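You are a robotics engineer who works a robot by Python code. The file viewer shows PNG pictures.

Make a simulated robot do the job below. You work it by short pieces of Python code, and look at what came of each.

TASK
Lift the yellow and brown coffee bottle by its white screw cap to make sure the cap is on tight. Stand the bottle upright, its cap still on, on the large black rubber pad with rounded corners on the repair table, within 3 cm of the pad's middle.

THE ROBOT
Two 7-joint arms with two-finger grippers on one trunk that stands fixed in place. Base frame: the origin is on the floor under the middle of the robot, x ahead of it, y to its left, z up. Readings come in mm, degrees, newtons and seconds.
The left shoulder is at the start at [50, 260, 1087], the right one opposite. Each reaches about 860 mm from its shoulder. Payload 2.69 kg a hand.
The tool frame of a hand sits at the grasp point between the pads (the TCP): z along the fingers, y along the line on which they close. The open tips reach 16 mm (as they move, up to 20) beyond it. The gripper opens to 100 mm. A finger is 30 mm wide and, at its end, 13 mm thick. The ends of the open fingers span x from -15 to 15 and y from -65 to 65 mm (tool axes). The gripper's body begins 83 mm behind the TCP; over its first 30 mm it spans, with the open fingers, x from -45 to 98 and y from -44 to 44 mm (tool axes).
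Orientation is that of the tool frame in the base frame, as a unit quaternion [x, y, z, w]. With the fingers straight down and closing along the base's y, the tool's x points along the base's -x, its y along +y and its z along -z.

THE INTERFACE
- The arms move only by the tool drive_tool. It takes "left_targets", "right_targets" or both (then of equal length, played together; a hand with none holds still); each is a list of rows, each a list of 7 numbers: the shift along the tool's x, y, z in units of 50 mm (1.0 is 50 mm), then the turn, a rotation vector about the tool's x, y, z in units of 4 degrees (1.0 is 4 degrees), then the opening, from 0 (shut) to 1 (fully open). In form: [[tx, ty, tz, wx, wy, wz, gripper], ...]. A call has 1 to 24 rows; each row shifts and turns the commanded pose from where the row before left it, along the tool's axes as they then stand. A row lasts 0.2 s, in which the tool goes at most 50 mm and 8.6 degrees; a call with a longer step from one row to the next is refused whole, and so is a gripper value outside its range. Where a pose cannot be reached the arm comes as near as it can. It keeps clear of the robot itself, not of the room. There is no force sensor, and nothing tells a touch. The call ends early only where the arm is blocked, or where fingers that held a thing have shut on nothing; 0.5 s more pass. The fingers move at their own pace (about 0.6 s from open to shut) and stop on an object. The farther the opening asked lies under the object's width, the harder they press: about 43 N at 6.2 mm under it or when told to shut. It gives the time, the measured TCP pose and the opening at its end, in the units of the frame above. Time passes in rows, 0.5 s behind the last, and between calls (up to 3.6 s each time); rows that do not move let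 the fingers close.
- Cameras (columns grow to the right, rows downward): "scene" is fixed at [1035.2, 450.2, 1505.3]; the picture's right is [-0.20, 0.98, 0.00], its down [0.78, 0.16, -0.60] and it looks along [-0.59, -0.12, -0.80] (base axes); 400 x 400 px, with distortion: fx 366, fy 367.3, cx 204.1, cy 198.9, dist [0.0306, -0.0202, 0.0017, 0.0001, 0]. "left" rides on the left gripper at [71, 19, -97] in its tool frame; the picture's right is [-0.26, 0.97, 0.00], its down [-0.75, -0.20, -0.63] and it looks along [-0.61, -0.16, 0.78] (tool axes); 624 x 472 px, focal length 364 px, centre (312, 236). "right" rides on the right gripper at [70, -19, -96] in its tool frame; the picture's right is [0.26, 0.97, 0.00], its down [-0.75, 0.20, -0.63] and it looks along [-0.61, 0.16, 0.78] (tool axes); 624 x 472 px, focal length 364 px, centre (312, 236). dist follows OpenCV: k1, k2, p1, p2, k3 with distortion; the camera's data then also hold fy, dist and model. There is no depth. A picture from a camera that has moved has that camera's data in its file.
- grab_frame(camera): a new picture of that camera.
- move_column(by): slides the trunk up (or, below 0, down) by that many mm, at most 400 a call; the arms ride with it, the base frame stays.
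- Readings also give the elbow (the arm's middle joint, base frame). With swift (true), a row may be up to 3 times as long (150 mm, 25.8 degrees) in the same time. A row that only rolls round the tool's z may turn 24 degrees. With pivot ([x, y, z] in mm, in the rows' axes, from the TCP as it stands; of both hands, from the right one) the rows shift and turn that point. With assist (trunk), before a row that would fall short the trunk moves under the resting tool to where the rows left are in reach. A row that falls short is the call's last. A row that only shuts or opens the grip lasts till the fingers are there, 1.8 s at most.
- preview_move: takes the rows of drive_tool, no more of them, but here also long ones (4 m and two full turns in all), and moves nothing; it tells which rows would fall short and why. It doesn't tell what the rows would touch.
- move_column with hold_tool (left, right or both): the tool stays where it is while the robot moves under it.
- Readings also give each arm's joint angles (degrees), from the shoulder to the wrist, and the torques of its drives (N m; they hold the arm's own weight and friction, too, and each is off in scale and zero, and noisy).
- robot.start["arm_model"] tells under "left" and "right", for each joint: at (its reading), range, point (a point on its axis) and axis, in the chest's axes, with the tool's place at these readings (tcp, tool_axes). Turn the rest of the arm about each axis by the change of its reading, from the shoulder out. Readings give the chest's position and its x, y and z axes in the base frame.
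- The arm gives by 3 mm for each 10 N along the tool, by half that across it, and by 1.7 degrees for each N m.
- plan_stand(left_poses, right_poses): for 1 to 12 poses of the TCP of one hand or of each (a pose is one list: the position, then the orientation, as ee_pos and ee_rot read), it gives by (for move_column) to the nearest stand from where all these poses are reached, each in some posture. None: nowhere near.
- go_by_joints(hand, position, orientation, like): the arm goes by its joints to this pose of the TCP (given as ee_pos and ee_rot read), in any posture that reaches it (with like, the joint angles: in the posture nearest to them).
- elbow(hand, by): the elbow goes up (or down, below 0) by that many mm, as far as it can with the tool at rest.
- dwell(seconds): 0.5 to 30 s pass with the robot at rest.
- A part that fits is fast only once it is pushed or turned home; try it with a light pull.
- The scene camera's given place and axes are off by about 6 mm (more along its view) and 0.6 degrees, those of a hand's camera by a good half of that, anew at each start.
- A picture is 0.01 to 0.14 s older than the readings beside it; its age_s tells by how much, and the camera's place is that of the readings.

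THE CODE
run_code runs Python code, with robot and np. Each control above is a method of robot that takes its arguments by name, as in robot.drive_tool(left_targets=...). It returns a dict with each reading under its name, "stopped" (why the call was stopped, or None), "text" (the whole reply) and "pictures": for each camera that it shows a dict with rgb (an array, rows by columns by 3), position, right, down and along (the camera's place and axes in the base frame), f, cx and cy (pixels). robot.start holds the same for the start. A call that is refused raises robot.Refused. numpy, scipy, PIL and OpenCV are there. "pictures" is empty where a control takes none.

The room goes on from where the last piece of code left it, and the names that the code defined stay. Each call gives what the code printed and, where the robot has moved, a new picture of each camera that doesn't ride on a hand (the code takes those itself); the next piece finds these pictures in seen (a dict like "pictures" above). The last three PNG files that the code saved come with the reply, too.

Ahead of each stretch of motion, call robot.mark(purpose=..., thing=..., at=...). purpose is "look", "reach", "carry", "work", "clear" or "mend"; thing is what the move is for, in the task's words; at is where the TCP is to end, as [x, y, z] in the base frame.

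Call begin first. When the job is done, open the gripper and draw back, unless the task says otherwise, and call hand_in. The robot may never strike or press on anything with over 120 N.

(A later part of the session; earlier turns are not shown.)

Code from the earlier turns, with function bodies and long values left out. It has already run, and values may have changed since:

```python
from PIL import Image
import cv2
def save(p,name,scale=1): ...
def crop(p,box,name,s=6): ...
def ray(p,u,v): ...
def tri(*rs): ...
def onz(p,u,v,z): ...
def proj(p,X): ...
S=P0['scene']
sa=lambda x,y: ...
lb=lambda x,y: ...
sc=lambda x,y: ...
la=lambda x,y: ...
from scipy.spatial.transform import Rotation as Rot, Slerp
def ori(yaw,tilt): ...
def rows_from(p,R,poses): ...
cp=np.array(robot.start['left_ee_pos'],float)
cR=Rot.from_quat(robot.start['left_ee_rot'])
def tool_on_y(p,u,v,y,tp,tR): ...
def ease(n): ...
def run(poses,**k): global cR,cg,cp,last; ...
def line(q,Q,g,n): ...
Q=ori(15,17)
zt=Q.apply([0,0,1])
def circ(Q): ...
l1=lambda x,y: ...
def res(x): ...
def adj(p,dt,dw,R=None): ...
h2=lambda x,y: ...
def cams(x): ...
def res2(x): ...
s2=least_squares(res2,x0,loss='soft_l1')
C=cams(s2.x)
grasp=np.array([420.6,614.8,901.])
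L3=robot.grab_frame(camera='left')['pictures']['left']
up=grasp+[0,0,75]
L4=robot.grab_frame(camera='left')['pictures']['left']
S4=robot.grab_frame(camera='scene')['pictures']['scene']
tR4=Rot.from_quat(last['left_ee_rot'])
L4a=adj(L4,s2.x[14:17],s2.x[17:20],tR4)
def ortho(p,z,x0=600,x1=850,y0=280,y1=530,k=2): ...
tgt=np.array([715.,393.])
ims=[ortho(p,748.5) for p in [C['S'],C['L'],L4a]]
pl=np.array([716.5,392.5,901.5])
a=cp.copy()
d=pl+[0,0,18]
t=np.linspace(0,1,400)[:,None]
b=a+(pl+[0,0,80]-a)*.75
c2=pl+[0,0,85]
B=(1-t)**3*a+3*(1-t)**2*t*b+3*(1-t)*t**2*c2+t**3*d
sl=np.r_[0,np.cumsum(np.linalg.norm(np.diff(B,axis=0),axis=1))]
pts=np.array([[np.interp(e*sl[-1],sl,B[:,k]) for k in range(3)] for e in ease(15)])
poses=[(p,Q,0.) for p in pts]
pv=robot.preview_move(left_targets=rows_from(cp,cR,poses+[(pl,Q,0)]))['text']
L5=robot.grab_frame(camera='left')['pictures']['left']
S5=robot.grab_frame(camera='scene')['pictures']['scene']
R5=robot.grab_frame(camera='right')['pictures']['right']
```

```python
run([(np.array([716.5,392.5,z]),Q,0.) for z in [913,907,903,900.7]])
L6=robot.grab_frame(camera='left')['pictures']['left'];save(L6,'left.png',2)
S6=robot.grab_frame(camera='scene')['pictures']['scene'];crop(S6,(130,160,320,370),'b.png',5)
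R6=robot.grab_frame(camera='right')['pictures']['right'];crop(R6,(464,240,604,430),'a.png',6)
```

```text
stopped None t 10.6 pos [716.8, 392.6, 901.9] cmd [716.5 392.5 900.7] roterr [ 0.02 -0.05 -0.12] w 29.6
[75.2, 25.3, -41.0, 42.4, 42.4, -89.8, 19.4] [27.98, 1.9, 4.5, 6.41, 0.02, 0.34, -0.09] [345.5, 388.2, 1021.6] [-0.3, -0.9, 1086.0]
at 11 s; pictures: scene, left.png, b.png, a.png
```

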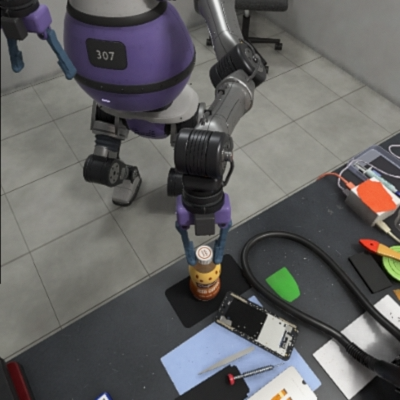

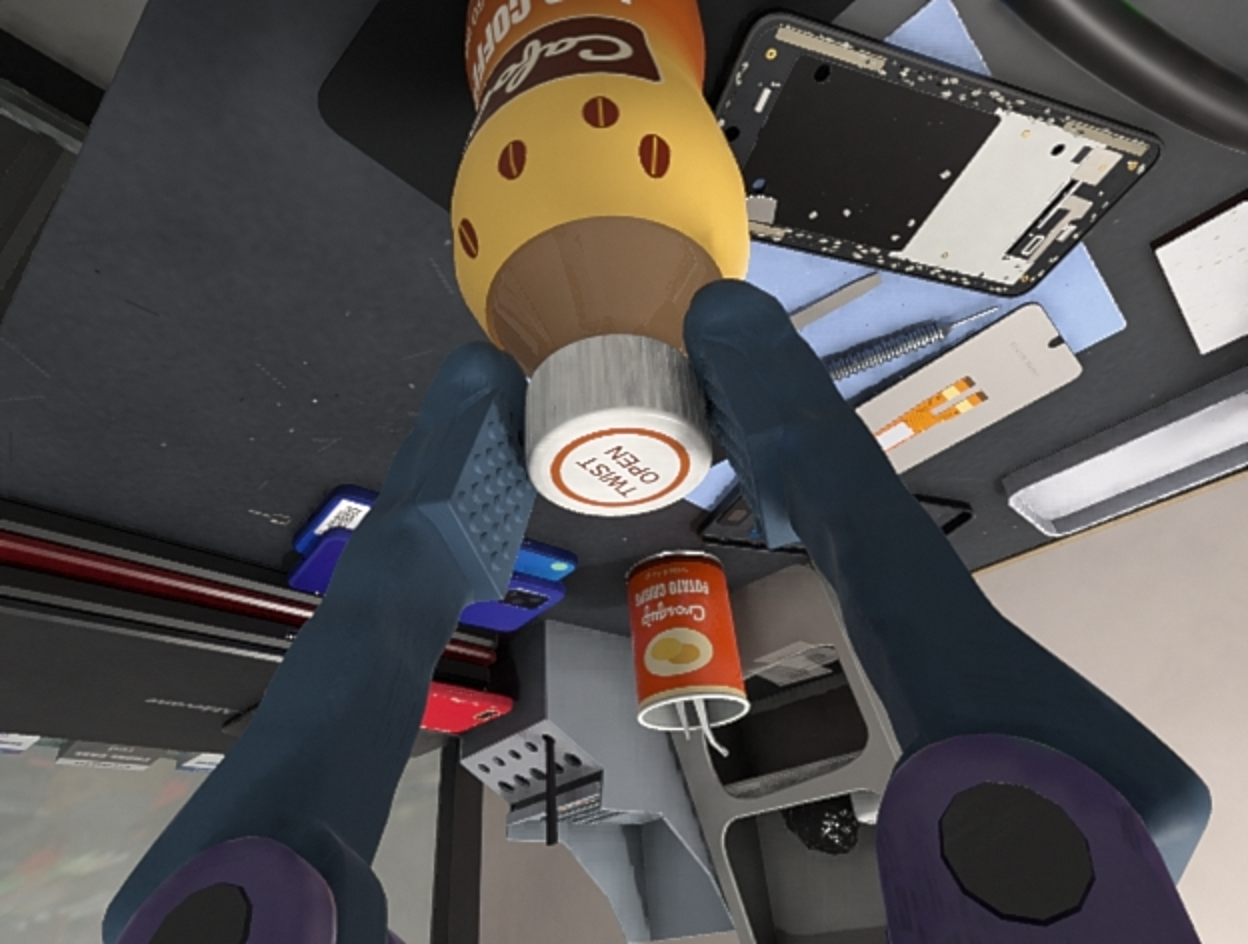

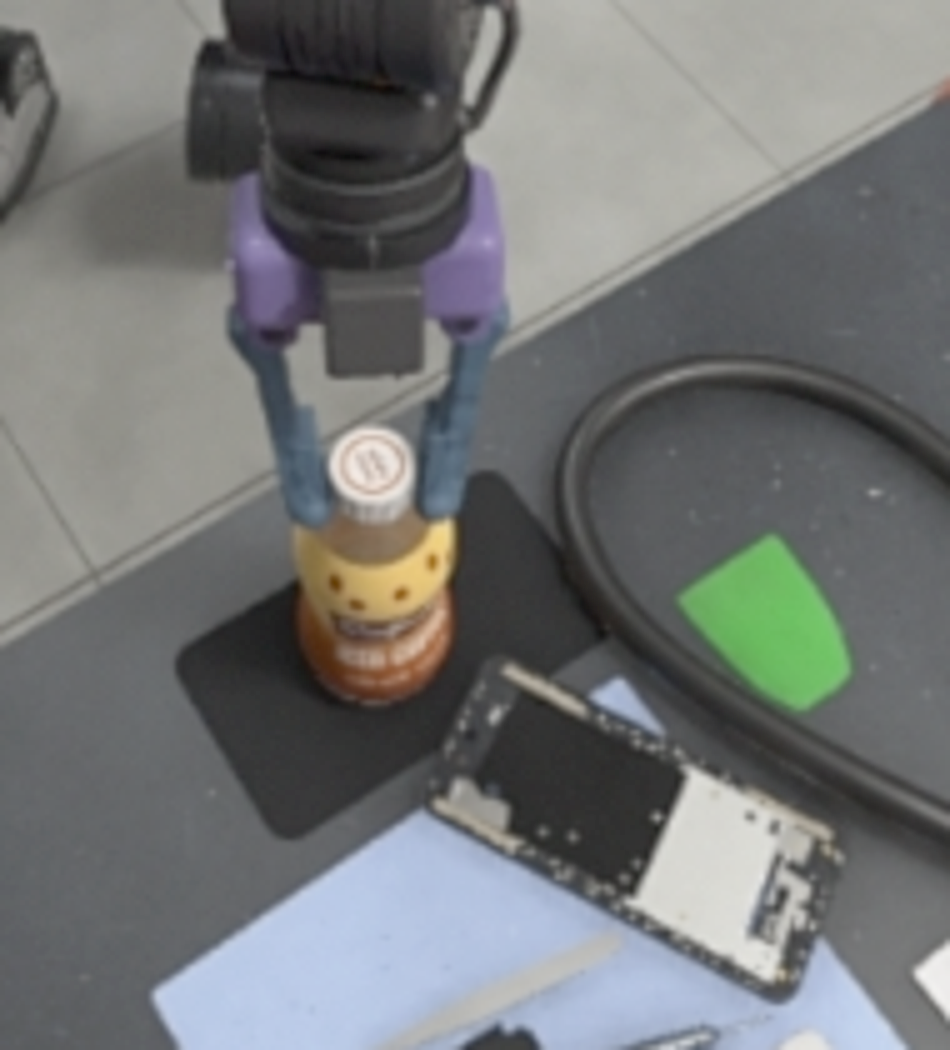

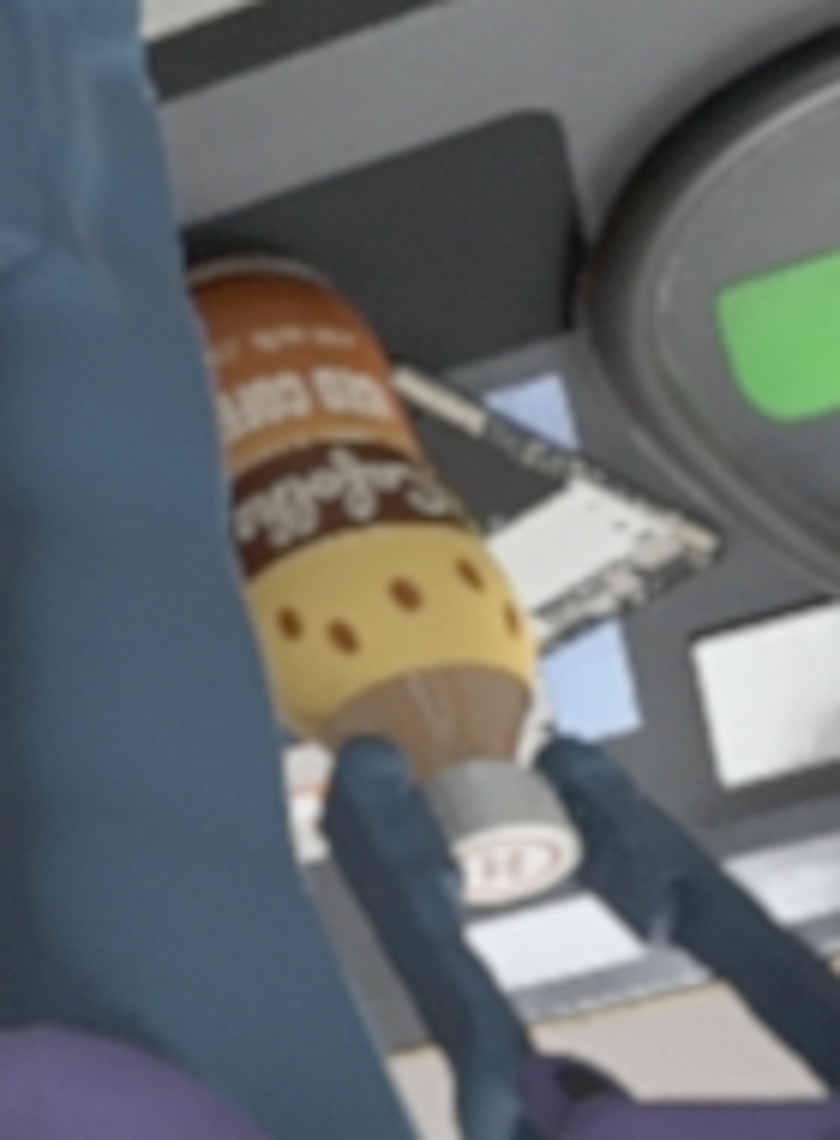

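```python
end=cp-130*zt+np.array([-40,-5,0])
robot.mark(purpose='clear',thing='coffee bottle on the black rubber pad',at=end.tolist())
a=cp.copy();b=cp-80*zt
poses=[(a,Q,.6)]+[((1-e)**2*a+2*e*(1-e)*b+e*e*end,Q,min(1.,.6+.6*e)) for e in ease(7)]
pv=robot.preview_move(left_targets=rows_from(cp,cR,poses))['text'];print(pv)
assert 'every row' in pv
run(poses)
L7=robot.grab_frame(camera='left')['pictures']['left'];save(L7,'left.png',2)
S7=robot.grab_frame(camera='scene')['pictures']['scene'];crop(S7,(130,160,320,370),'b.png',5)
Image.fromarray(np.hstack([S['rgb'],S7['rgb'],np.clip(3*np.abs(S['rgb'].astype(int)-S7['rgb']),0,255).astype(np.uint8)])).resize((1800,600),Image.BICUBIC).save('a.png')
```

```text
every row is in reach
stopped None t 13.1 pos [639.7, 378.2, 1026.3] cmd [ 639.8  377.7 1025. ] roterr [ 0.04 -0.17 -0.12] w 99.6
[78.2, 34.9, -39.5, 69.2, 50.2, -110.7, 30.5] [26.63, 1.51, 6.0, 3.77, 0.05, 0.23, -0.14] [325.5, 440.7, 1045.1] [-0.2, -0.8, 1086.1]
at 13 s; pictures: scene, left.png, b.png, a.png
```

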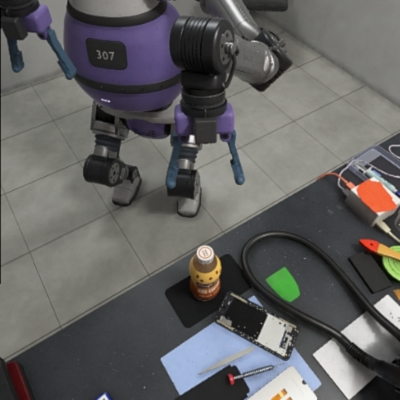

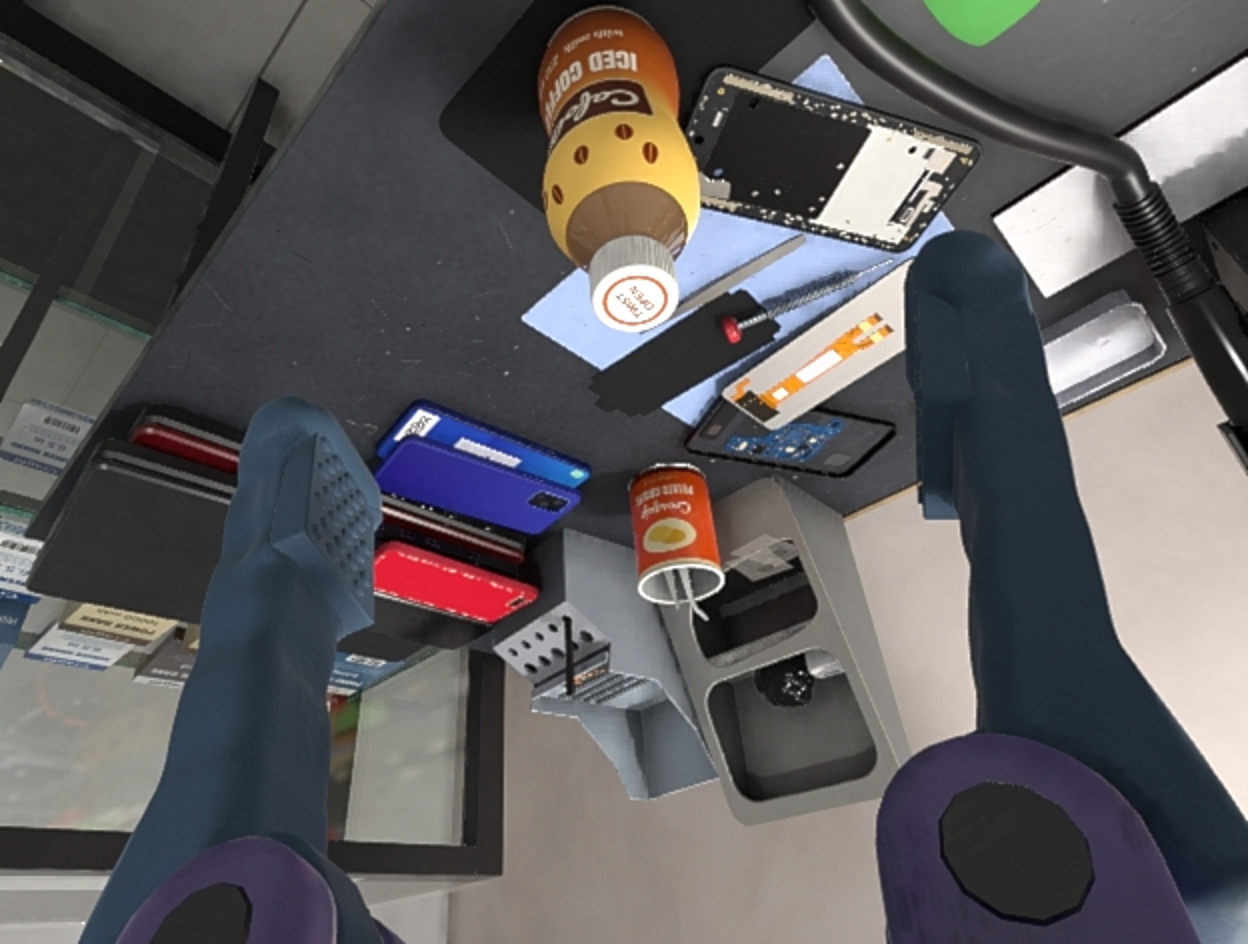

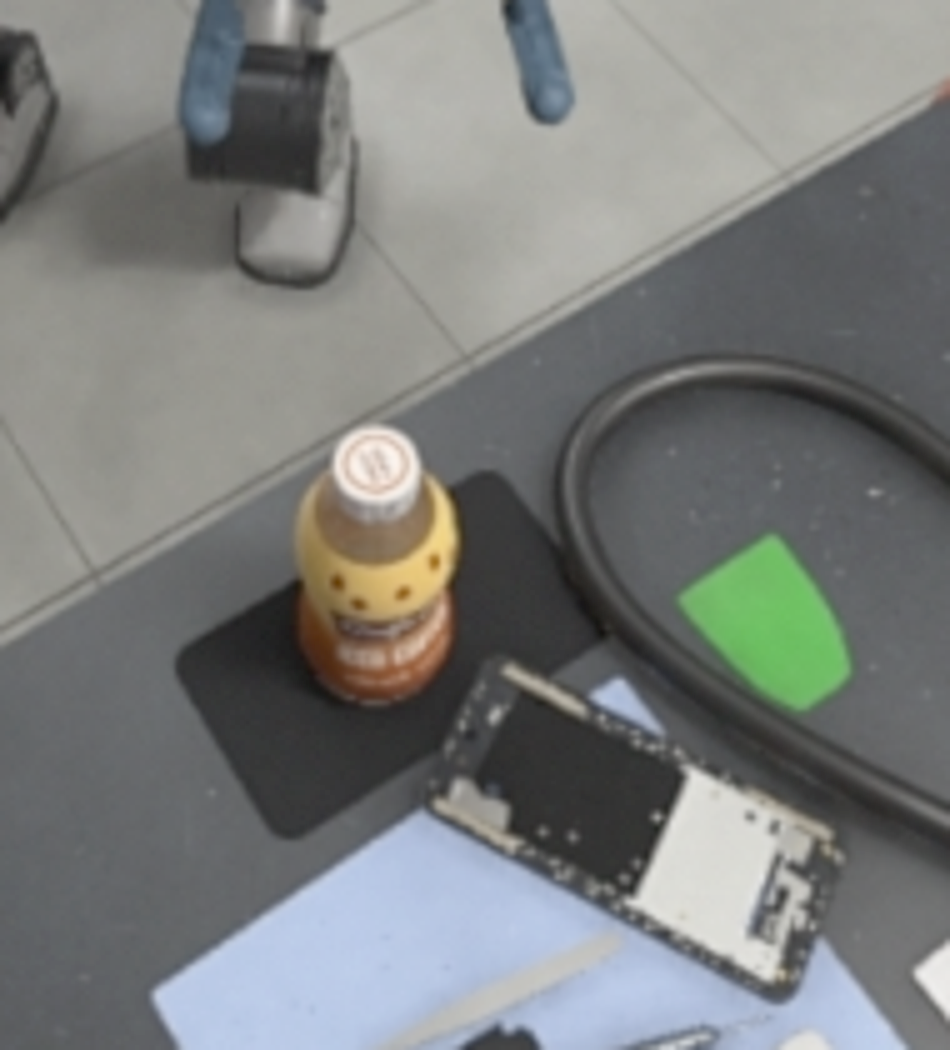

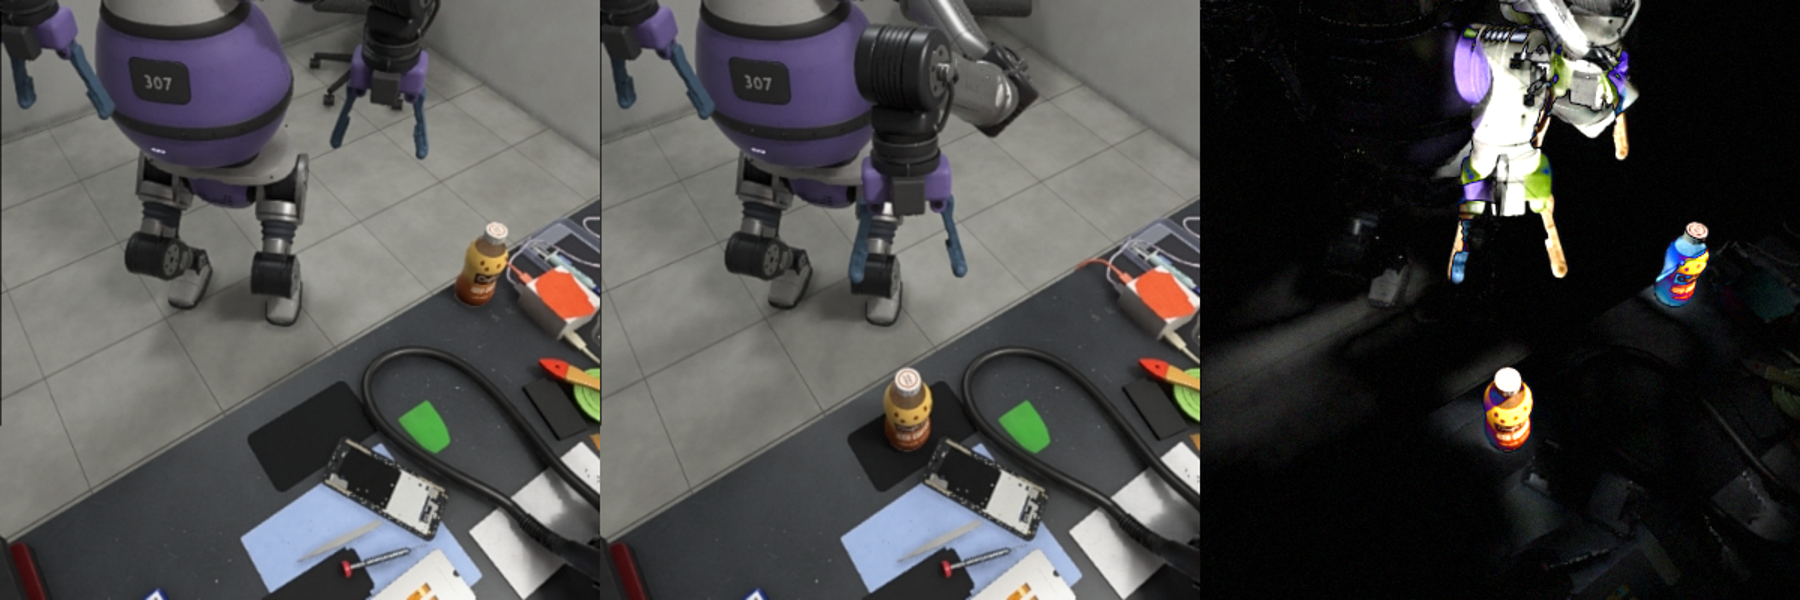

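```python
L7a=adj(L7,s2.x[14:17],s2.x[17:20],Rot.from_quat(last['left_ee_rot']))
X,e=tri(ray(C['S'],130+377/5-.5,160+465/5-.5),ray(L7a,*h2(636,299)))
print(X.round(1),np.round(e,1),'off middle',np.linalg.norm(X[:2]-[721.5,396]).round(1))
```

```text
[721.1 389.7 904. ] [1.2 1.2] off middle 6.3
at 13 s; pictures: none, as the robot has not moved
```

Request:
hand_in()

```text
Handed in.
```

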